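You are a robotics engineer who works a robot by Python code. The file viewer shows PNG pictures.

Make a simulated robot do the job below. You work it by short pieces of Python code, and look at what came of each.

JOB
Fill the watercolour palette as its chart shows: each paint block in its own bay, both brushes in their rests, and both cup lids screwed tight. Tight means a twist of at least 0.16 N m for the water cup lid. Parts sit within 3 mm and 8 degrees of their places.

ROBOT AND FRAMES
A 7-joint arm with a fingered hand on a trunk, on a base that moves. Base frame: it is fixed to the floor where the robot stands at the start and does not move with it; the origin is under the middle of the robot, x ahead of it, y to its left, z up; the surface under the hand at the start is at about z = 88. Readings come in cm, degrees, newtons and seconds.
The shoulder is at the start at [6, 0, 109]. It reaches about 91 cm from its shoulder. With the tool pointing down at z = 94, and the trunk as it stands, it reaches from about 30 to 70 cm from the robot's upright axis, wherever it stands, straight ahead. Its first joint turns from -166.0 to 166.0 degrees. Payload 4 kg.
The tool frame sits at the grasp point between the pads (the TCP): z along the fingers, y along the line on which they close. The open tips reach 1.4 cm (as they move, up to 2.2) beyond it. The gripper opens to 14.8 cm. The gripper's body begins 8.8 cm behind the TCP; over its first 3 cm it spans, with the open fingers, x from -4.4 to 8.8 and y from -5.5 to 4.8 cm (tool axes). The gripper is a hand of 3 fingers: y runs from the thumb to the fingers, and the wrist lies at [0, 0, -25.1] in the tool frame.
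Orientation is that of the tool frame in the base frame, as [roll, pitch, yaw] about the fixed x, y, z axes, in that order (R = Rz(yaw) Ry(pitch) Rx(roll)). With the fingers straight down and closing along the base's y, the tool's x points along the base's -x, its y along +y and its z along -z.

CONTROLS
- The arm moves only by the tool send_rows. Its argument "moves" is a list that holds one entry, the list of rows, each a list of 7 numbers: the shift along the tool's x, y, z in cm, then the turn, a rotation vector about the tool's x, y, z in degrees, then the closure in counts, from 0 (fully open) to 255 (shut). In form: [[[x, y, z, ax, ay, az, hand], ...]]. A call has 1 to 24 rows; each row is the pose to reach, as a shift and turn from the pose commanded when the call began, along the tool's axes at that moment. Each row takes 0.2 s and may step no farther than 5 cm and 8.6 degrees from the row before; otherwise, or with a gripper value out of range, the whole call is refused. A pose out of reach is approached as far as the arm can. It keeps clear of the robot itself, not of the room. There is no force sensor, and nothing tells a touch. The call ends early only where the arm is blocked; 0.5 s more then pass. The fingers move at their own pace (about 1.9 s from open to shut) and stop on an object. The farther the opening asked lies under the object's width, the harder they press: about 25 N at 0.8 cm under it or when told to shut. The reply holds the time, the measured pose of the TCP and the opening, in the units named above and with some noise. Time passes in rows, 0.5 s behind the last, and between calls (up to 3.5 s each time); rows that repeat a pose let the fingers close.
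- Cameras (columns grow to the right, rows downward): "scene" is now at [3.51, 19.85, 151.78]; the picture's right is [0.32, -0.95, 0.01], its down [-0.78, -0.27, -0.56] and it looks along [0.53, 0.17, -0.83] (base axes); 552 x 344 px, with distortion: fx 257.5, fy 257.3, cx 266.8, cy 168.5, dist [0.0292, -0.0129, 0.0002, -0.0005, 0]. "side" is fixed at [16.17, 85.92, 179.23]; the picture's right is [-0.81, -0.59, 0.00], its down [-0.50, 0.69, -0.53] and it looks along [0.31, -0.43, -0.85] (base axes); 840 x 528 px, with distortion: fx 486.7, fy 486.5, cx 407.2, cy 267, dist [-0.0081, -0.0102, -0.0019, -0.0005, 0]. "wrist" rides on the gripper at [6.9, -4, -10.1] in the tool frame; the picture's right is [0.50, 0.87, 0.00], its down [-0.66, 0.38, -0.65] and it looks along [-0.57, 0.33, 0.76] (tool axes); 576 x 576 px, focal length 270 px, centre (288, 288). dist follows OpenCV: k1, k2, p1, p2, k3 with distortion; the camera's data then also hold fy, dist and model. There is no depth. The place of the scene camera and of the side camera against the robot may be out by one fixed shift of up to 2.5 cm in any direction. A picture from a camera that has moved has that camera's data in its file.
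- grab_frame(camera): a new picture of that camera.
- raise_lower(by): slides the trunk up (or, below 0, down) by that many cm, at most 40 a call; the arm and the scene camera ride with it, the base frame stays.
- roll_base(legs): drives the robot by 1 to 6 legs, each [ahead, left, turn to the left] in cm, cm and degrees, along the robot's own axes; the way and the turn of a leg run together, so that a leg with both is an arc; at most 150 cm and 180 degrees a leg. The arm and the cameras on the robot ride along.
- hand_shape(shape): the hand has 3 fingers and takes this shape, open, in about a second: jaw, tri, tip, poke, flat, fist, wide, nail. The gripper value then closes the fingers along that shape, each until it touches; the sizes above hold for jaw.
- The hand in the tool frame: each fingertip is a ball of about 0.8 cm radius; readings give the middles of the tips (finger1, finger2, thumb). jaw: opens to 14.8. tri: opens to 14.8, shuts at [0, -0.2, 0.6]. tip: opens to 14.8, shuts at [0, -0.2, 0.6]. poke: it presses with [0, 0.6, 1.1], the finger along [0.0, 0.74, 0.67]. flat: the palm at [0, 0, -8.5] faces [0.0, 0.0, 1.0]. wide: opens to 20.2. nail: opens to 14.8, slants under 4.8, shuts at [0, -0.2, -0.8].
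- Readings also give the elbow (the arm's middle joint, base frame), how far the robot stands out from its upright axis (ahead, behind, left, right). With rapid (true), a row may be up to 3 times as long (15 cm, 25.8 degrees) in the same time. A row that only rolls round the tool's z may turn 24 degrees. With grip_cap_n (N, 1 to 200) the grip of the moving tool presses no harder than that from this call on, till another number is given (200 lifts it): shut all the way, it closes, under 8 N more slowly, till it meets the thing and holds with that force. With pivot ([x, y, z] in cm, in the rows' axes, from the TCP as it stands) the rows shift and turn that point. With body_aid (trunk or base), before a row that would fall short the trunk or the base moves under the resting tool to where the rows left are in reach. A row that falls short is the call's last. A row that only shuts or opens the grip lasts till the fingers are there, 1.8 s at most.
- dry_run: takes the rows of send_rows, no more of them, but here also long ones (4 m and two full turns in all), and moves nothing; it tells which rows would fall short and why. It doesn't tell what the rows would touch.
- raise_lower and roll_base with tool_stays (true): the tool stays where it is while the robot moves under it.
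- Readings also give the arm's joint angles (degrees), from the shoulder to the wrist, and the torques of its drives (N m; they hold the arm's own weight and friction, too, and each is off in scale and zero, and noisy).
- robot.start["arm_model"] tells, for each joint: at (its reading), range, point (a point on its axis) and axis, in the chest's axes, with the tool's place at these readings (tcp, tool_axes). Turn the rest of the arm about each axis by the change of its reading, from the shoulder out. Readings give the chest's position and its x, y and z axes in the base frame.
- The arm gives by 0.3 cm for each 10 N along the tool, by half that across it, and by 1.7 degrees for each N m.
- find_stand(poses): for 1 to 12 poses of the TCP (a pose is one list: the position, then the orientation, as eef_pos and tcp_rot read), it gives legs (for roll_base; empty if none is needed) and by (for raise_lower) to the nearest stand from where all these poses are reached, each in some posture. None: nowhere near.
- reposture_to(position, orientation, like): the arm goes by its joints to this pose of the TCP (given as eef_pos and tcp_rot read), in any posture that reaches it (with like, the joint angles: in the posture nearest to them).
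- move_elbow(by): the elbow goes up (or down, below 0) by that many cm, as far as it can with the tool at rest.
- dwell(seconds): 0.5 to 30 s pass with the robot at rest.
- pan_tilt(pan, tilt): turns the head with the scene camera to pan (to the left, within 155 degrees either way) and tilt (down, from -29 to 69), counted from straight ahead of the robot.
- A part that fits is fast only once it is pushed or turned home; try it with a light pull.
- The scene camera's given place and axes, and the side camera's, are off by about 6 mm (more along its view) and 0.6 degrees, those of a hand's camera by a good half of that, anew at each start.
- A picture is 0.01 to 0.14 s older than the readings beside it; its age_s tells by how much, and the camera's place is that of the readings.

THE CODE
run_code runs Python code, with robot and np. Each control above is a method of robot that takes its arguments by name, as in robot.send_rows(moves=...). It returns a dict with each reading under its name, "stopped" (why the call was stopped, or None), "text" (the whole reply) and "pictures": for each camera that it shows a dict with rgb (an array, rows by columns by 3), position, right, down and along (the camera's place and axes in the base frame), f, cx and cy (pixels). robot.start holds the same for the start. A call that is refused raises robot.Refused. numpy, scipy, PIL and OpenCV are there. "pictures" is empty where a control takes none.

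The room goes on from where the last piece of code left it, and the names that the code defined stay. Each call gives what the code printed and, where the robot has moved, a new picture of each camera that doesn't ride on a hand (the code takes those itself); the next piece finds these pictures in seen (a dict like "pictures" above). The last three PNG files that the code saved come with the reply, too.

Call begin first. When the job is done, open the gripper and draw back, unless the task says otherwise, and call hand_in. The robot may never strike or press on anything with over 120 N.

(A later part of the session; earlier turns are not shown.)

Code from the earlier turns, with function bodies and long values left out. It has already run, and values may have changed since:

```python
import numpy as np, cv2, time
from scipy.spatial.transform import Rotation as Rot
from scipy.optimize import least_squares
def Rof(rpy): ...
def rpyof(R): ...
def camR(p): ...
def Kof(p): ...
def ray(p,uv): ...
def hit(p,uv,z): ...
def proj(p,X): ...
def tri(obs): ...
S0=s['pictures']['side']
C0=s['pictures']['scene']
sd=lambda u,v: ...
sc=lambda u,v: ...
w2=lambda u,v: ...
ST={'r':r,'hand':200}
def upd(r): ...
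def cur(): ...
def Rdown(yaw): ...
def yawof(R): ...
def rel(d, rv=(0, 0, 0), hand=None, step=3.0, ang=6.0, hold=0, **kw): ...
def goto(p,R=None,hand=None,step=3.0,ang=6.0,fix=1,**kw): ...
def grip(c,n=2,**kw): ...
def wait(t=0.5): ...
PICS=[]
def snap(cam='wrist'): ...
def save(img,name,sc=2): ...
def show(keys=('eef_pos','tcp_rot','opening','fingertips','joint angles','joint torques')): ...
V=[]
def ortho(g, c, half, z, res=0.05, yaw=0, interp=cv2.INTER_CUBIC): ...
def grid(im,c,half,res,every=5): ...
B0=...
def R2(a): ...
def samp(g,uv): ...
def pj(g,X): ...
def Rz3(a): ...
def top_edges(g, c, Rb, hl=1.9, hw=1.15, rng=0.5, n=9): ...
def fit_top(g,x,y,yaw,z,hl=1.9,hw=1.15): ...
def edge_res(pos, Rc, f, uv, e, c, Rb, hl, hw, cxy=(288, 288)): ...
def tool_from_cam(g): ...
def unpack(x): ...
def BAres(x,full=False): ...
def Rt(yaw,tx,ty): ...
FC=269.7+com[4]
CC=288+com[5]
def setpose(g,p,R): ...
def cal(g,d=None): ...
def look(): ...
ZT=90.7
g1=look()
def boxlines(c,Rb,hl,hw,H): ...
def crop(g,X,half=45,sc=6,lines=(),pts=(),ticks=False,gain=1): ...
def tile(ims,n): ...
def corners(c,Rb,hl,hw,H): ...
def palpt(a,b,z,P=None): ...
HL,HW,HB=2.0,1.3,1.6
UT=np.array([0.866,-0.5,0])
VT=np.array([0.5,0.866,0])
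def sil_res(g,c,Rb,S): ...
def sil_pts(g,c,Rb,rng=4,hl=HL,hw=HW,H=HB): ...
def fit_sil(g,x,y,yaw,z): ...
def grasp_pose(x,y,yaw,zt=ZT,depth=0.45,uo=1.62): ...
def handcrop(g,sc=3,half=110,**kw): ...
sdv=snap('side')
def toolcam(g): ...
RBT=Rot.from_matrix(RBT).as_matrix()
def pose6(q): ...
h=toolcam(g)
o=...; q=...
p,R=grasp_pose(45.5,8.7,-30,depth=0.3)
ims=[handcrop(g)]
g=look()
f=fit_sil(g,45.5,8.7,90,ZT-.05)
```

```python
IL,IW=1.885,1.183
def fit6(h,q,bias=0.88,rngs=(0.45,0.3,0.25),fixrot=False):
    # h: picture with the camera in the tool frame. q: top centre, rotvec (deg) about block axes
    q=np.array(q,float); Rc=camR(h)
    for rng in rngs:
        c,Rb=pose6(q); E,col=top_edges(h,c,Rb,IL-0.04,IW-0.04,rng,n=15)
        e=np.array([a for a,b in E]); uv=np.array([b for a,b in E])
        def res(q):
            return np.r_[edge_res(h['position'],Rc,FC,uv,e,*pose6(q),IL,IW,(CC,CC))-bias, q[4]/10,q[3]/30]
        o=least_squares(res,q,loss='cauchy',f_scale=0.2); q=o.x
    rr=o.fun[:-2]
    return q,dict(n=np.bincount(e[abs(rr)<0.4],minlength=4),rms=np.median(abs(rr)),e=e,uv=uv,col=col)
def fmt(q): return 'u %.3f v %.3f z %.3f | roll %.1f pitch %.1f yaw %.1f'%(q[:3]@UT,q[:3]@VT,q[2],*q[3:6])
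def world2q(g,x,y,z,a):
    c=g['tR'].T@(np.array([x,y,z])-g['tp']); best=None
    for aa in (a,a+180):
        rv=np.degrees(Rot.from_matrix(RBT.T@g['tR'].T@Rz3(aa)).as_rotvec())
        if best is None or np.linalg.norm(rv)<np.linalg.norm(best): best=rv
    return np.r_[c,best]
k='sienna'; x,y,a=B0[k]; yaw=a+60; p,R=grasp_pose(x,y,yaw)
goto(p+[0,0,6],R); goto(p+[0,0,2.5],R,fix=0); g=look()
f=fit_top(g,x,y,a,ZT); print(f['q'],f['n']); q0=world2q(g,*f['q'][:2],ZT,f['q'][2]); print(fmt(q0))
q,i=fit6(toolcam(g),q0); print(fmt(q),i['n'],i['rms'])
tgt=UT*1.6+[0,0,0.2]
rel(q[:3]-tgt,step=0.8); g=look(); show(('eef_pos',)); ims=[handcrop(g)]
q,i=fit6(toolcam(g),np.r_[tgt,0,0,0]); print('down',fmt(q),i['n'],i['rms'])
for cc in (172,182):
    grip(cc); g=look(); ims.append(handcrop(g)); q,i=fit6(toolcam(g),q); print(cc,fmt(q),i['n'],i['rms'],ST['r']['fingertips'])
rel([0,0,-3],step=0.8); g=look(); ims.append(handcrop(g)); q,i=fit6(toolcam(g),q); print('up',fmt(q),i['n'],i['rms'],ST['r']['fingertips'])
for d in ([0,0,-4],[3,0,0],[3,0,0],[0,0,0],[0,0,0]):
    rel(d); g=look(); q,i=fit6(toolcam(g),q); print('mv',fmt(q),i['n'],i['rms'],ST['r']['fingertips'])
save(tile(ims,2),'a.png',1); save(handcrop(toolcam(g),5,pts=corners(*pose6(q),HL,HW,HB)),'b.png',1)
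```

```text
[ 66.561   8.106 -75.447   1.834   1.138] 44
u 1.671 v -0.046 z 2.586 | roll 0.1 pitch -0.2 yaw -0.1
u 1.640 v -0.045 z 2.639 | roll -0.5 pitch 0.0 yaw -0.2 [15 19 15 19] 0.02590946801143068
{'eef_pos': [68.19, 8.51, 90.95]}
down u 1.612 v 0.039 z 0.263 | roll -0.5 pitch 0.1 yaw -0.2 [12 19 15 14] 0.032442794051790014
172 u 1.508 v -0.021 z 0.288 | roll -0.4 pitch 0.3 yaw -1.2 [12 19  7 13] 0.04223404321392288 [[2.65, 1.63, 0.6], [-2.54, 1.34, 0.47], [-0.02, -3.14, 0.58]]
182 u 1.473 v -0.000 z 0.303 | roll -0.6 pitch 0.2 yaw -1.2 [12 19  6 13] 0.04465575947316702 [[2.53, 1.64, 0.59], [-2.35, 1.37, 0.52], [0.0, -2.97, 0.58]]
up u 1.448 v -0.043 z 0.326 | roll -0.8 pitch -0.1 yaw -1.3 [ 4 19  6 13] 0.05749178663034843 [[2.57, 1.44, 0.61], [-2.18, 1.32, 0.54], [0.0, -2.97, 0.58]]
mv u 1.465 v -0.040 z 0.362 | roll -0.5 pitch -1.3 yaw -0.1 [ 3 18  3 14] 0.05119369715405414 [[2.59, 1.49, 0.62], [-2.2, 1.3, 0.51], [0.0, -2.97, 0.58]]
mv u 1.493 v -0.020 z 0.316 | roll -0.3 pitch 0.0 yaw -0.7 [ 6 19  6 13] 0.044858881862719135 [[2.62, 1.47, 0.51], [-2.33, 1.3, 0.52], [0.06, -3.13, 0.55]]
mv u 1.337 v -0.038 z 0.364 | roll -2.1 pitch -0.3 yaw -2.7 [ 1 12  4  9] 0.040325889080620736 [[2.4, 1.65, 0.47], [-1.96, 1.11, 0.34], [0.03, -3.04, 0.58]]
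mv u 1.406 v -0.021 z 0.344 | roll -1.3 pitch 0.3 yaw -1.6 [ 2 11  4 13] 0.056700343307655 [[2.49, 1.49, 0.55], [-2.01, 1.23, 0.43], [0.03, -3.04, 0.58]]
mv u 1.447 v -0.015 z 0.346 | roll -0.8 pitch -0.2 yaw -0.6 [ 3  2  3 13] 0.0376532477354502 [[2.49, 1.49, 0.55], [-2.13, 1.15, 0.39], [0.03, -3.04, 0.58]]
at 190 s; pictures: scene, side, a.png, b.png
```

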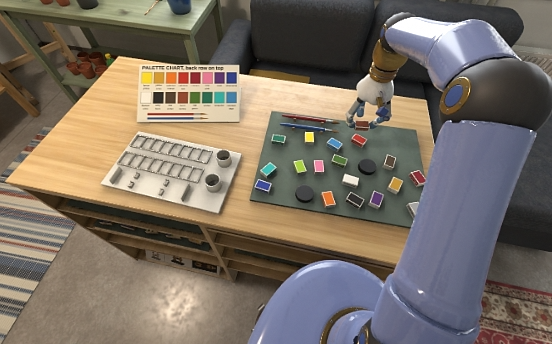

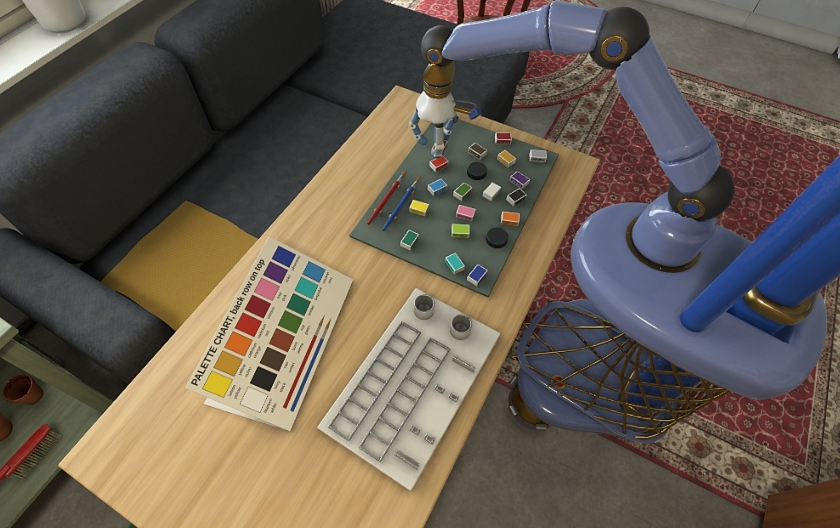

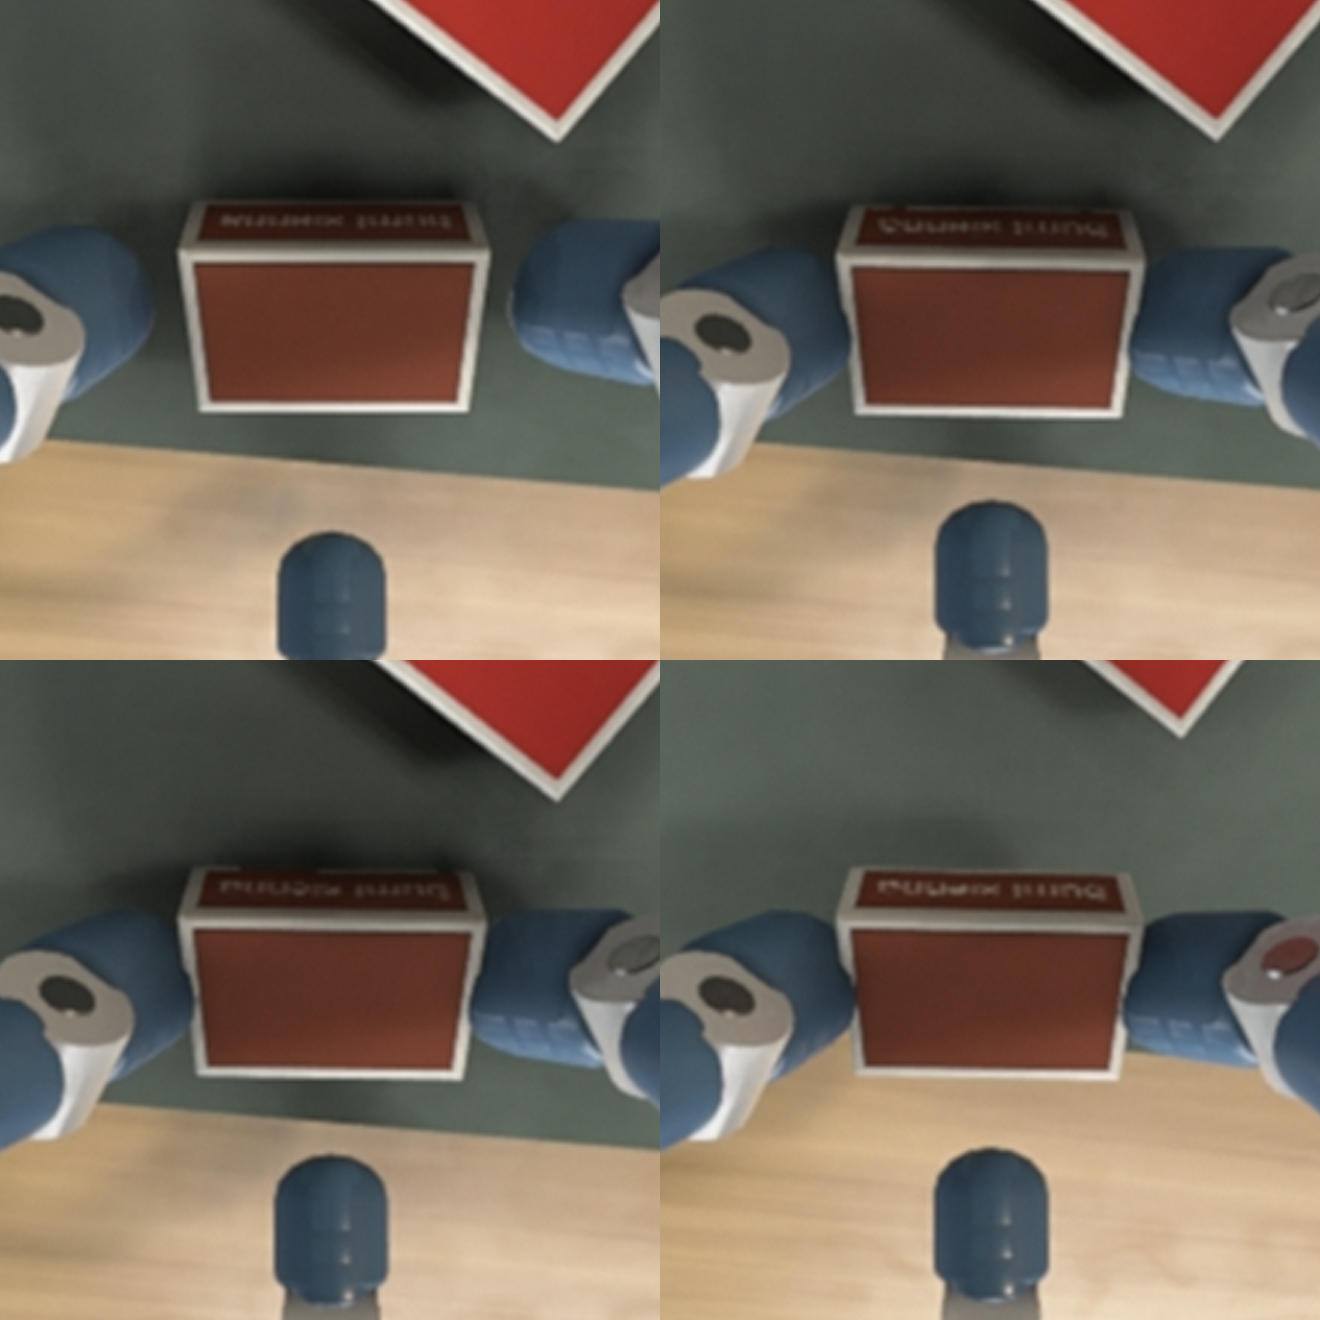

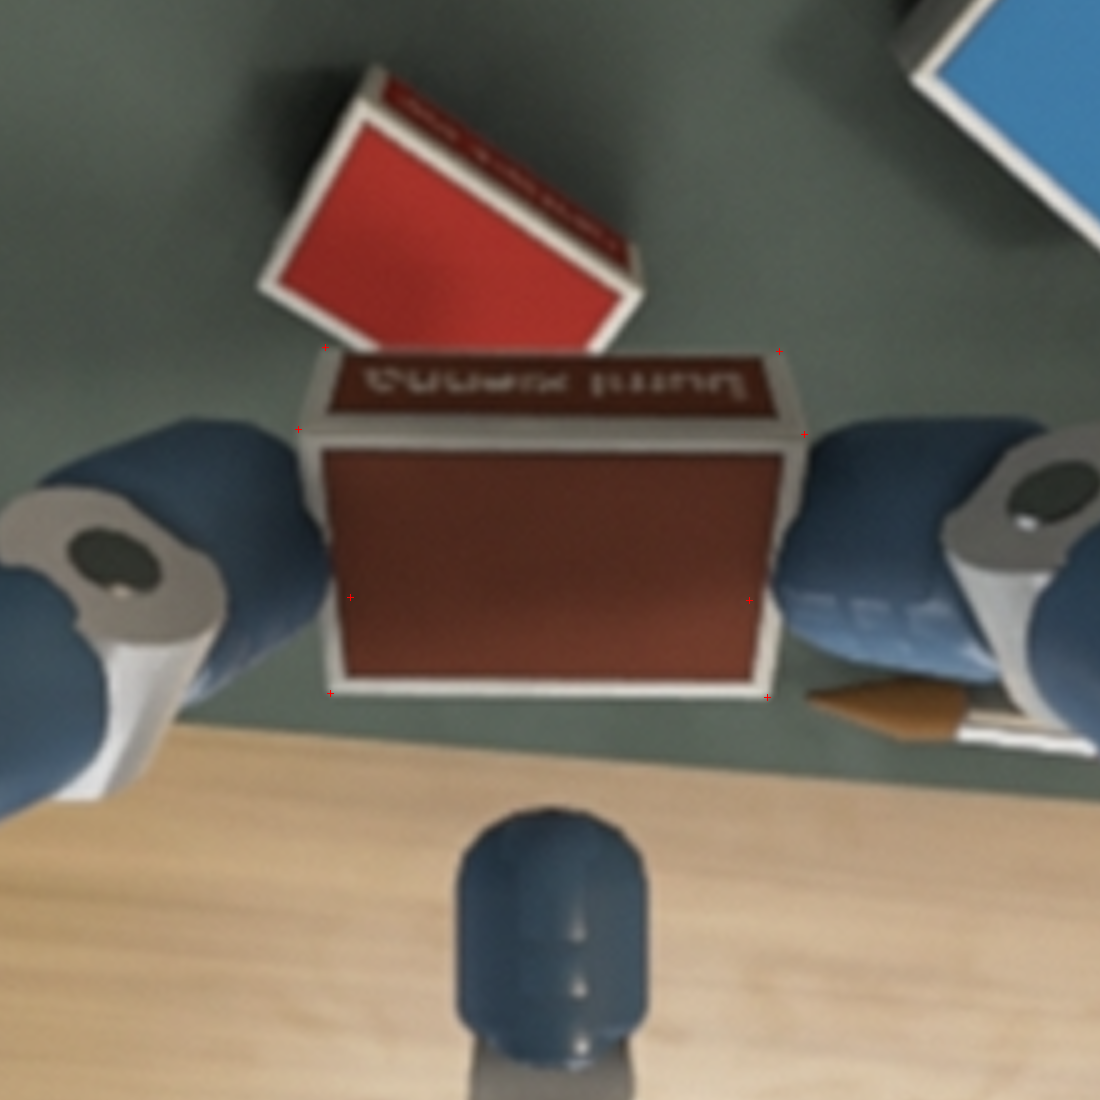

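```python
def top_edges(g,c,Rb,hl=1.9,hw=1.15,rng=0.5,n=9):
    inner=samp(g,pj(g,c+np.array([[a,b,0] for a in(-.8,0,.8) for b in(-.4,0,.4)])@Rb.T)); col=np.median(inner,0)
    w=np.maximum(col.max()+60-col,0)**2; w=w/w.sum()
    out=[]; ts=np.arange(-rng,rng+.2,0.015)
    for e,(nx,ny) in enumerate([(1,0),(0,1),(-1,0),(0,-1)]):
        nrm=np.array([nx,ny,0.]); tan=np.array([-ny,nx,0.]); h=hl if nx else hw; L=(hw if nx else hl)-0.2
        sg_=np.linspace(-L,L,n if nx else n+4)
        X=c+((h+ts)[None,:,None]*nrm+sg_[:,None,None]*tan)@Rb.T; UV=pj(g,X); PR=samp(g,UV)
        for uv,pr in zip(UV,PR):
            if uv.min()<2 or uv[:,0].max()>g['rgb'].shape[1]-3 or uv[:,1].max()>g['rgb'].shape[0]-3: continue
            b=pr[:4].mean(0); 
            if np.linalg.norm(b/ (b.sum()+30)-col/(col.sum()+30))>0.08: continue
            sg=pr@w; sg=sg-sg[:4].mean(); k=np.argmax(sg>22)
            if sg[k]<=22 or k==0: continue
            m=k
            while m+1<len(sg) and sg[m+1]>sg[m]+0.4 and m<k+16: m+=1
            pk=pr[m]
            if sg[m]<35 or pk[2]>pk[0]+12+0.35*max(col[2]-col[0],0): continue
            lo=sg[max(0,k-12):k].min(); lv=0.5*(sg[m]+lo); j=m
            while j>0 and sg[j-1]>lv: j-=1
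            if j==0: continue
            f=(lv-sg[j-1])/(sg[j]-sg[j-1]); out.append((e,uv[j-1]+f*(uv[j]-uv[j-1])))
    return out,col
def inhand(q,tag='',g=None,pr=True):
    g=g or look(); q,i=fit6(toolcam(g),q,BIAS)
    if pr: print(tag,fmt(q),i['n'],round(i['rms'],3),ST['r']['opening'],np.round(np.hypot(*np.array(ST['r']['fingertips'])[:,:2].T),2))
    return q,g
BIAS=0.88
for gg in PICS[-11:]:
    if 'raw' in gg: 
        qq=q.copy()
        if gg['id']==PICS[-11]['id']: continue
        if gg['id']==PICS[-10]['id']: qq=q0
        inhand(qq,gg['id'],gg)
goto((60,-2,97),Rdown(-15)); goto((61,2,93.5))
for i in range(8): q,g=inhand(q,'rest')
```

```text
39 u 1.634 v -0.044 z 2.644 | roll -0.6 pitch -0.0 yaw -0.2 [15 19 15 19] 0.016 4.27 [2.9  2.42 3.04]
40 u 1.606 v 0.039 z 0.269 | roll -0.6 pitch -0.0 yaw -0.2 [15 19 15 19] 0.035 4.27 [2.9  2.42 3.04]
41 u 1.497 v -0.020 z 0.301 | roll -0.6 pitch 0.0 yaw -1.1 [15 19 15 19] 0.052 4.27 [2.9  2.42 3.04]
42 u 1.464 v -0.001 z 0.310 | roll -0.8 pitch -0.2 yaw -1.0 [15 19 15 19] 0.055 4.27 [2.9  2.42 3.04]
43 u 1.448 v -0.039 z 0.323 | roll -0.7 pitch -0.0 yaw -1.3 [14 19 12 19] 0.065 4.27 [2.9  2.42 3.04]
44 u 1.462 v -0.023 z 0.363 | roll -0.4 pitch -0.1 yaw -0.9 [14 19 12 19] 0.068 4.27 [2.9  2.42 3.04]
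45 u 1.471 v -0.018 z 0.345 | roll -0.6 pitch 0.2 yaw -0.9 [15 19 15 19] 0.056 4.27 [2.9  2.42 3.04]
46 u 1.384 v -0.025 z 0.279 | roll -1.4 pitch -0.5 yaw -2.6 [10 19 10 19] 0.063 4.27 [2.9  2.42 3.04]
47 u 1.417 v -0.018 z 0.315 | roll -1.1 pitch -0.1 yaw -1.4 [12 19 10 19] 0.06 4.27 [2.9  2.42 3.04]
48 u 1.445 v -0.010 z 0.338 | roll -0.7 pitch -0.1 yaw -0.8 [13 19 10 19] 0.066 4.27 [2.9  2.42 3.04]
rest u 1.387 v 0.011 z 0.328 | roll -1.3 pitch -0.0 yaw -2.0 [11 19 10 19] 0.054 4.21 [2.92 2.16 2.99]
rest u 1.477 v -0.014 z 0.346 | roll -0.8 pitch 0.5 yaw -0.3 [14 19 14 19] 0.041 4.44 [3.03 2.67 2.99]
rest u 1.382 v -0.017 z 0.334 | roll -1.2 pitch -0.1 yaw -2.4 [10 19  9 19] 0.057 4.21 [2.88 2.28 2.99]
rest u 1.450 v -0.017 z 0.330 | roll -0.9 pitch -0.5 yaw -0.7 [11 19 10 19] 0.053 4.31 [2.92 2.52 2.99]
rest u 1.438 v -0.007 z 0.346 | roll -0.9 pitch -0.3 yaw -0.8 [11 19 11 19] 0.059 4.22 [2.92 2.32 2.99]
rest u 1.476 v -0.015 z 0.390 | roll -0.2 pitch 0.1 yaw -0.3 [13 19 11 19] 0.024 4.28 [3.   2.65 2.99]
rest u 1.444 v -0.024 z 0.355 | roll -0.8 pitch -0.1 yaw -1.1 [13 19 11 19] 0.062 4.31 [2.93 2.58 2.99]
rest u 1.441 v -0.026 z 0.359 | roll -0.9 pitch -0.0 yaw -1.1 [13 19 11 19] 0.054 4.28 [2.93 2.58 2.99]
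at 198 s; pictures: scene, side
```

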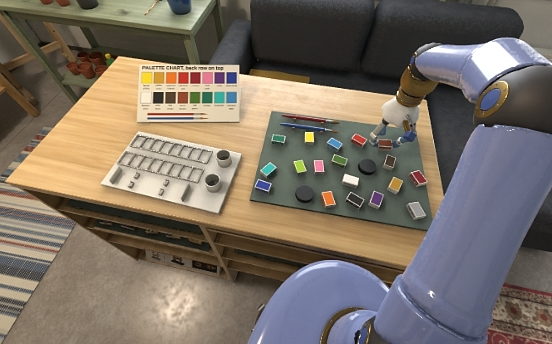

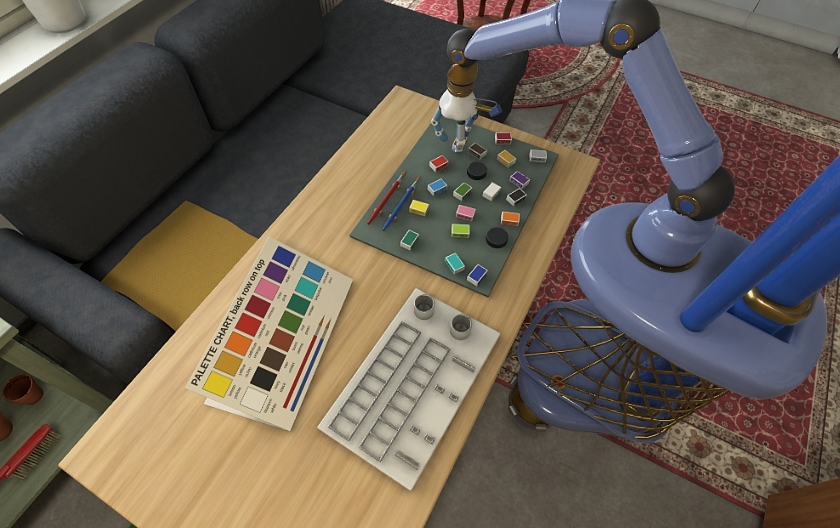

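```python
goto((64.5,1,93.5)); goto((64.5,1,91.5),step=1)
def test(tag,n=6):
    global q
    Q=[];F=[]
    for i in range(n):
        q,g=inhand(q,pr=False); Q.append([q[:3]@UT,q[:3]@VT,q[2],*q[3:]]); F.append(np.hypot(*np.array(ST['r']['fingertips'])[:,:2].T))
    print(tag,'mean',np.mean(Q,0),'ptp',np.ptp(Q,axis=0),'f2',np.array(F)[:,1].round(2))
grip(182,grip_cap_n=10); test('182 cap10')
grip(182,grip_cap_n=5); test('182 cap5')
grip(182,grip_cap_n=3); test('182 cap3')
```

```text
182 cap10 mean [ 1.414 -0.022  0.347 -1.083 -0.293 -1.648] ptp [0.11  0.035 0.055 0.661 0.664 2.728] f2 [2.41 2.32 2.63 2.35 2.81 2.14]
182 cap5 mean [ 1.449 -0.018  0.396 -0.534  0.053 -0.909] ptp [0.058 0.049 0.104 1.233 0.809 1.644] f2 [2.65 2.77 2.51 2.54 2.54 2.37]
182 cap3 mean [ 1.47  -0.037  0.378 -0.405  0.184 -0.449] ptp [0.014 0.024 0.032 0.72  0.861 0.276] f2 [2.56 2.56 2.51 2.55 2.55 2.49]
at 213 s; pictures: scene, side
```

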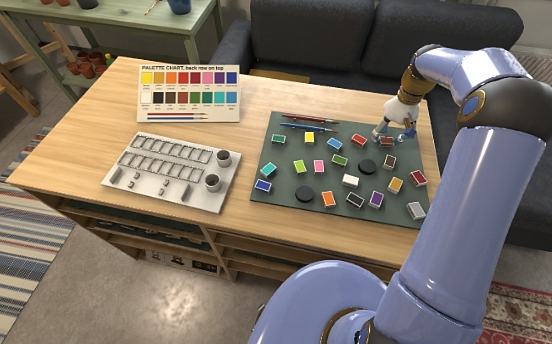

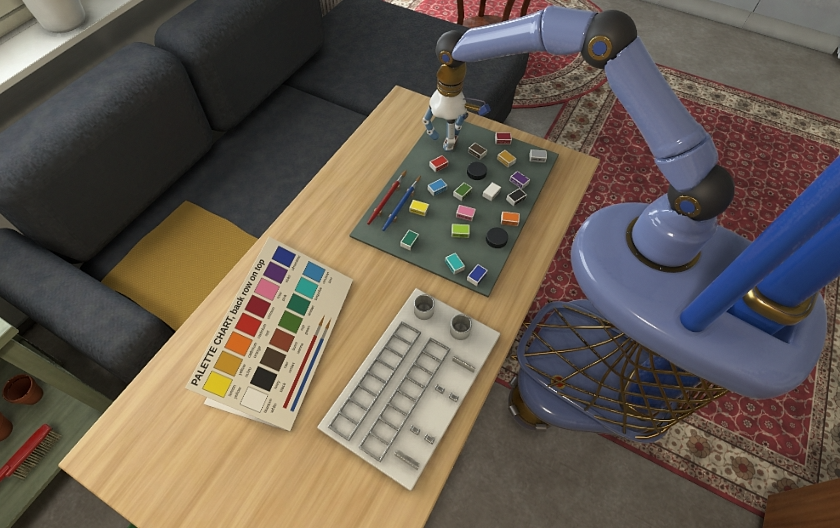

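```python
test('cap3 again',8)
goto((63,1,100)); goto((48,14,106),Rdown(10)); test('moved',3)
r=upd(robot.roll_base(legs=[[-2,0,0],[-1.6,24.5,0]])); print(r['text'])
test('driven',3)
g=look()
for k in ('viridian','turq','ultra','lime','lemon','pink'):
    f=fit_top(g,*B0[k],ZT)
    if f: print(k,f['q'][:3]-np.array(B0[k]),f['n'])
save(g['rgb'],'a.png')
```

```text
cap3 again mean [ 1.471 -0.052  0.355 -0.878 -0.423 -0.539] ptp [0.001 0.001 0.002 0.032 0.073 0.047] f2 [2.49 2.49 2.49 2.49 2.49 2.49 2.49 2.49]
moved mean [ 1.466 -0.05   0.345 -0.819 -0.29  -0.705] ptp [0.001 0.    0.001 0.007 0.038 0.026] f2 [2.49 2.49 2.49]
clock: 227.1
eef_pos: [44.38, 38.42, 105.96]
tcp_rot: [179.9, 0.2, -170.2]
opening: 4.32
shape: jaw
fingertips: [[2.59, 1.67, 0.62], [-2.13, 1.29, 0.44], [0.05, -2.97, 0.65]]
joint angles: [4.4, 18.0, 25.3, 96.6, -7.3, 67.1, -77.6]
joint torques: [-0.34, -12.24, 0.16, -6.8, -0.02, 0.01, 0.02]
elbow: [15.97, 25.2, 140.05]
trunk travel left (down, up): [-52.5, 6.5]
robot x, y, heading: [-3.56, 24.82, -0.5]
stands out: [53.4, 32.0, 36.2, 30.9]
chest position: [-4.24, 26.17, 109.12]
chest axes: [[0.9999, -0.008, 0.007], [0.0081, 0.9999, -0.0123], [-0.0069, 0.0123, 0.9999]]
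head pan, tilt: [19.0, 55.4]
driven mean [ 1.422  0.009  0.386 -0.91   0.281 -0.775] ptp [0.02  0.041 0.032 0.091 0.743 0.64 ] f2 [2.49 2.65 2.58]
viridian [0.084 0.054 0.016] 44
turq [0.074 0.046 0.149] 44
lemon [ 0.073  0.06  -0.016] 44
at 229 s; pictures: scene, side, a.png
```

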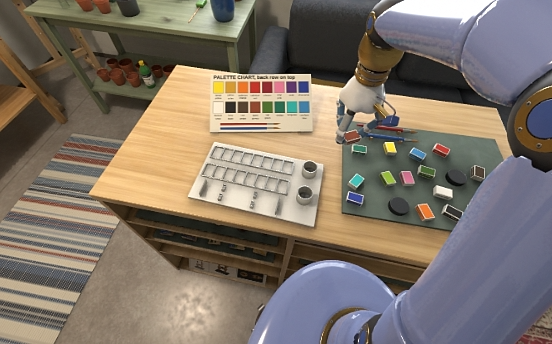

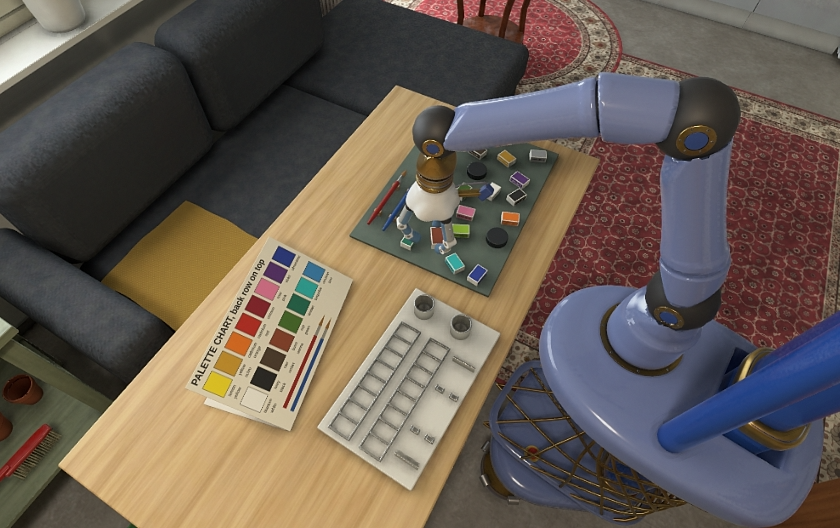

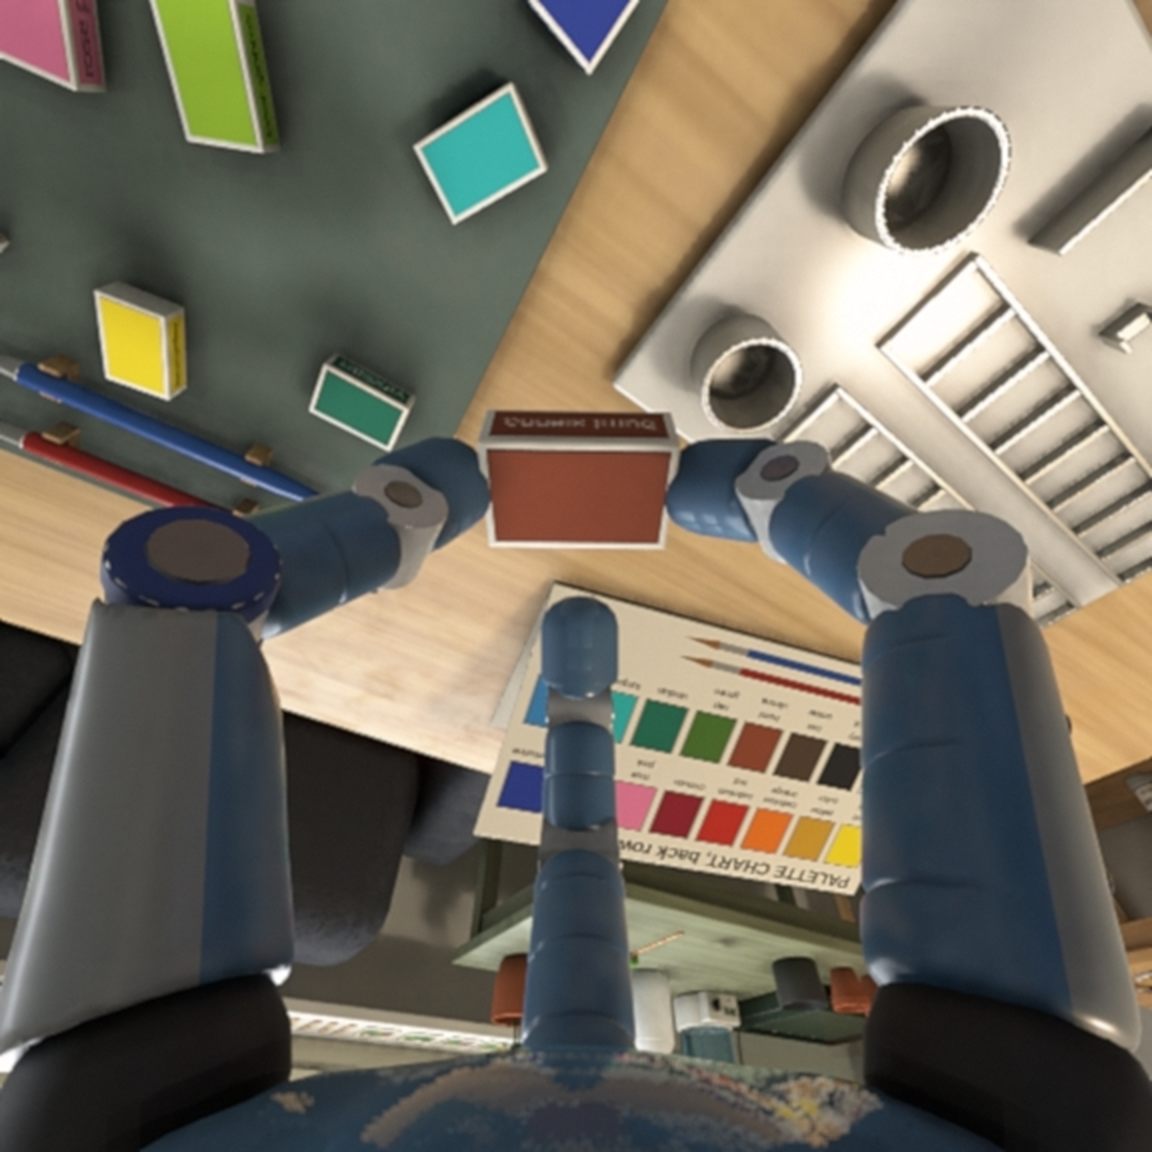

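```python
PW=[]
for pos,yaw in [((37,55,99),64),((36,64,97),64),((36,72,97),64),((36,75,95),64),((38,62,96),-26),((38,70,96),-26),((38,54,97),-26),((35,66,96),20),((35,66,96),110)]:
    goto(pos,Rdown(yaw),fix=0); PW.append(look()); print(ST['r']['joint angles'])
goto((35,66,98),Rdown(64),fix=0)
save(PW[3]['rgb'][:400,80:500],'a.png',3); save(PW[4]['rgb'][:300,80:500],'b.png',3)
print(hit(PW[3],[(288,100)],89.3))
```

```text
[-9.8, 27.1, 38.5, 100.2, -18.3, 58.9, -99.6]
[-23.3, 37.5, 36.5, 87.9, -23.3, 62.4, -89.9]
[-34.3, 47.5, 34.7, 68.8, -25.8, 70.8, -86.1]
[-39.2, 53.3, 33.6, 61.0, -27.1, 72.3, -84.9]
[-33.8, 33.9, 15.9, 88.9, -9.5, 58.3, -12.7]
[-41.9, 44.4, 15.6, 70.1, -10.9, 66.7, -6.8]
[-25.4, 25.5, 15.8, 101.3, -7.2, 54.2, -20.3]
[-32.6, 36.9, 26.4, 86.2, -17.0, 60.5, -47.8]
[-20.8, 42.8, 46.0, 86.1, -32.1, 64.6, -127.6]
[[36.194 68.969 89.3  ]]
at 256 s; pictures: scene, side, a.png, b.png
```

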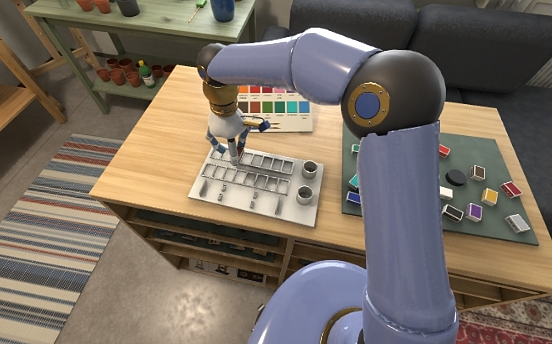

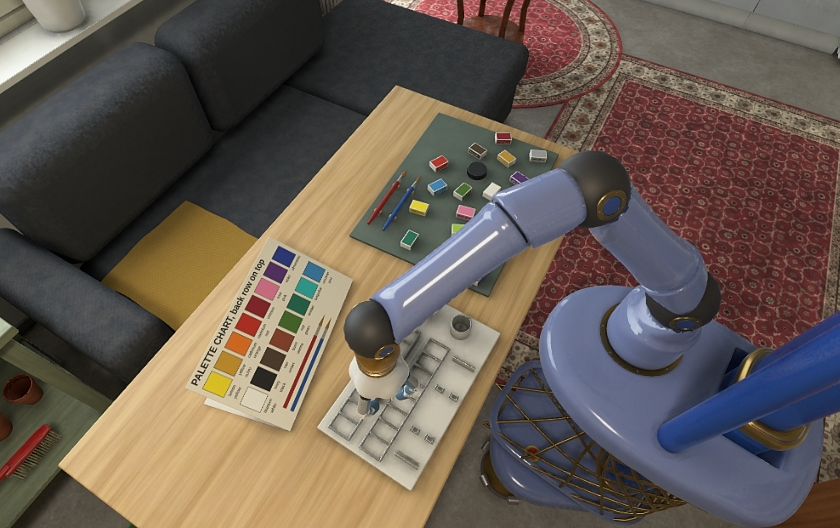

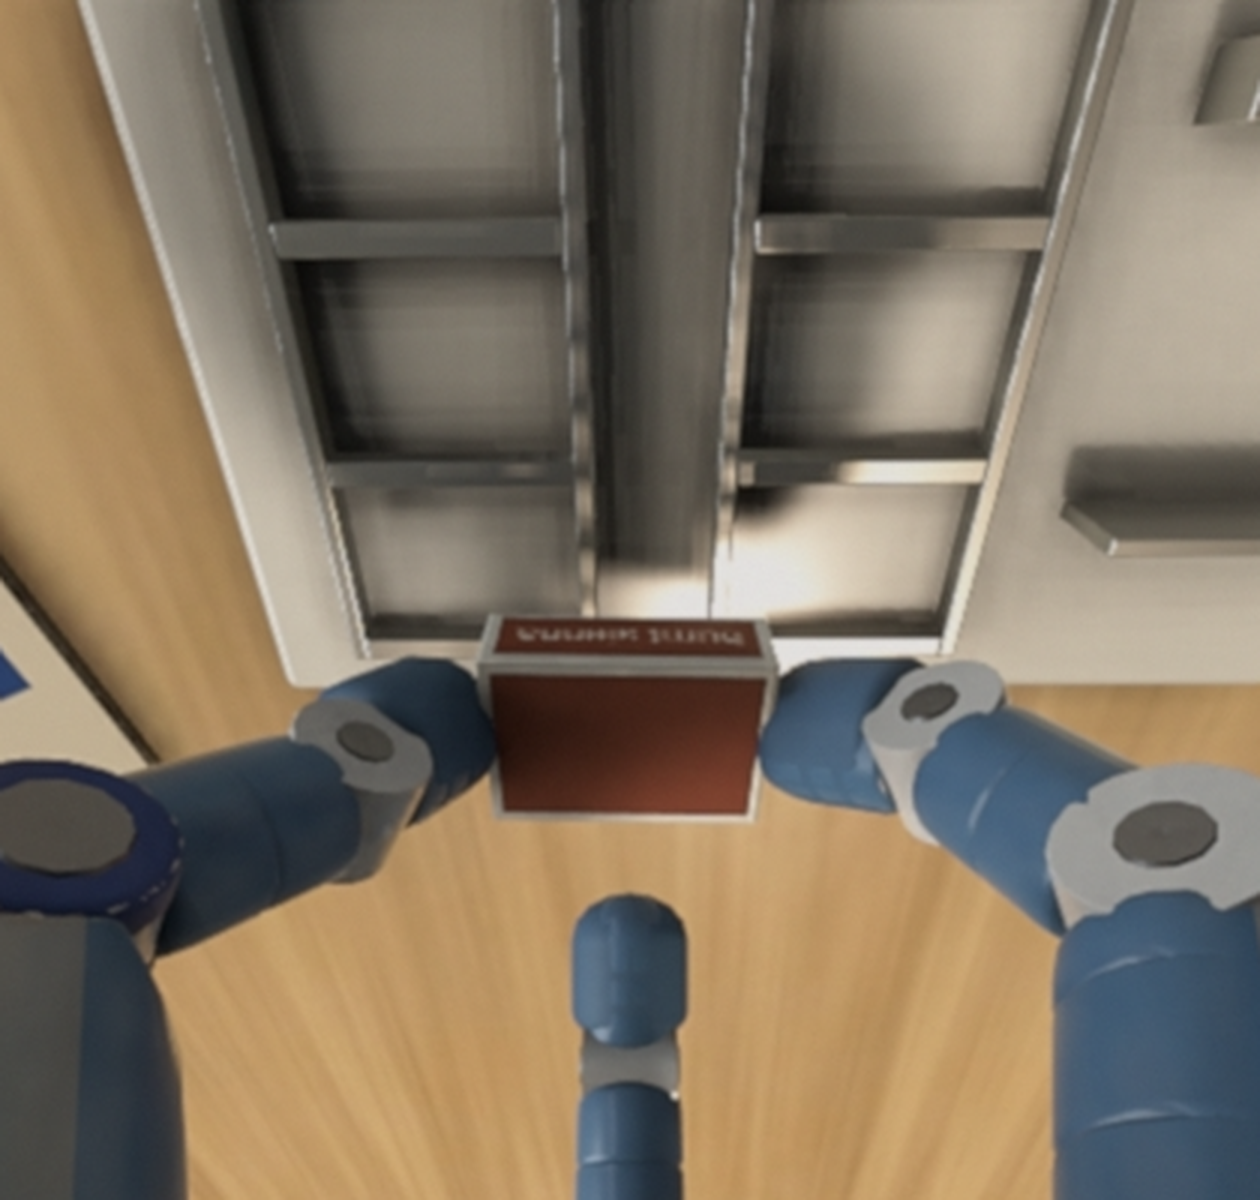

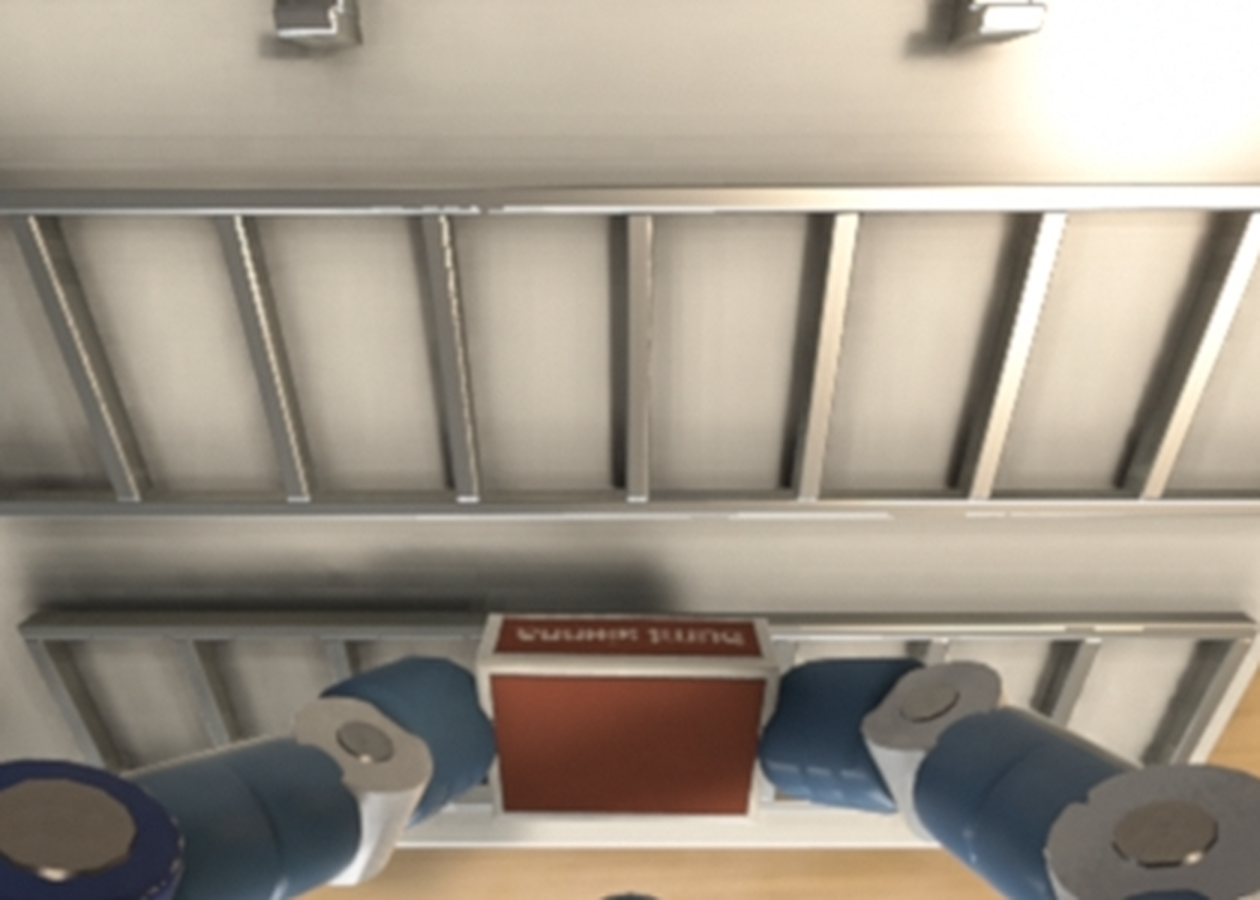

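```python
PAL=dict(x=36.3,y=62.0,a=4.1,pitch=3.11,row=3.5,zf=89.3,zw=89.9,td=0.35,bl=2.08,tl=0.28)
def pal_ortho(g,ac,bc,h,res=0.02,z=None,draw=True):
    c=palpt(ac,bc,0)[:2]; im=ortho(g,c,h,z or PAL['zw'],res,PAL['a']).copy()
    if draw:
        f=lambda a,b:(int(round(((bc+h[1]-b)/res-.5)*16)),int(round(((ac+h[0]-a)/res-.5)*16)))
        for s in(-1,1):
            for j in range(8):
                b=(3.5-j)*PAL['pitch']; w=(PAL['pitch']-PAL['td'])/2
                for sa in (-1,1):
                    for sb in (-1,1):
                        A=s*PAL['row']+sa*PAL['bl'];B=b+sb*w
                        cv2.line(im,f(A,B),f(A-sa*.4,B),(255,0,0),1,cv2.LINE_AA,4);cv2.line(im,f(A,B),f(A,B-sb*.4),(255,0,0),1,cv2.LINE_AA,4)
    return im
save(np.vstack([pal_ortho(PW[i],-3.5,0,(3,13.2)) for i in (4,5,6,7)]),'a.png',1)
save(np.hstack([pal_ortho(PW[i],0,b,(6.5,4.4)) for i,b in ((3,8.6),(2,6),(1,-2))]),'b.png',1)
```

```text
at 256 s; pictures: a.png, b.png
```

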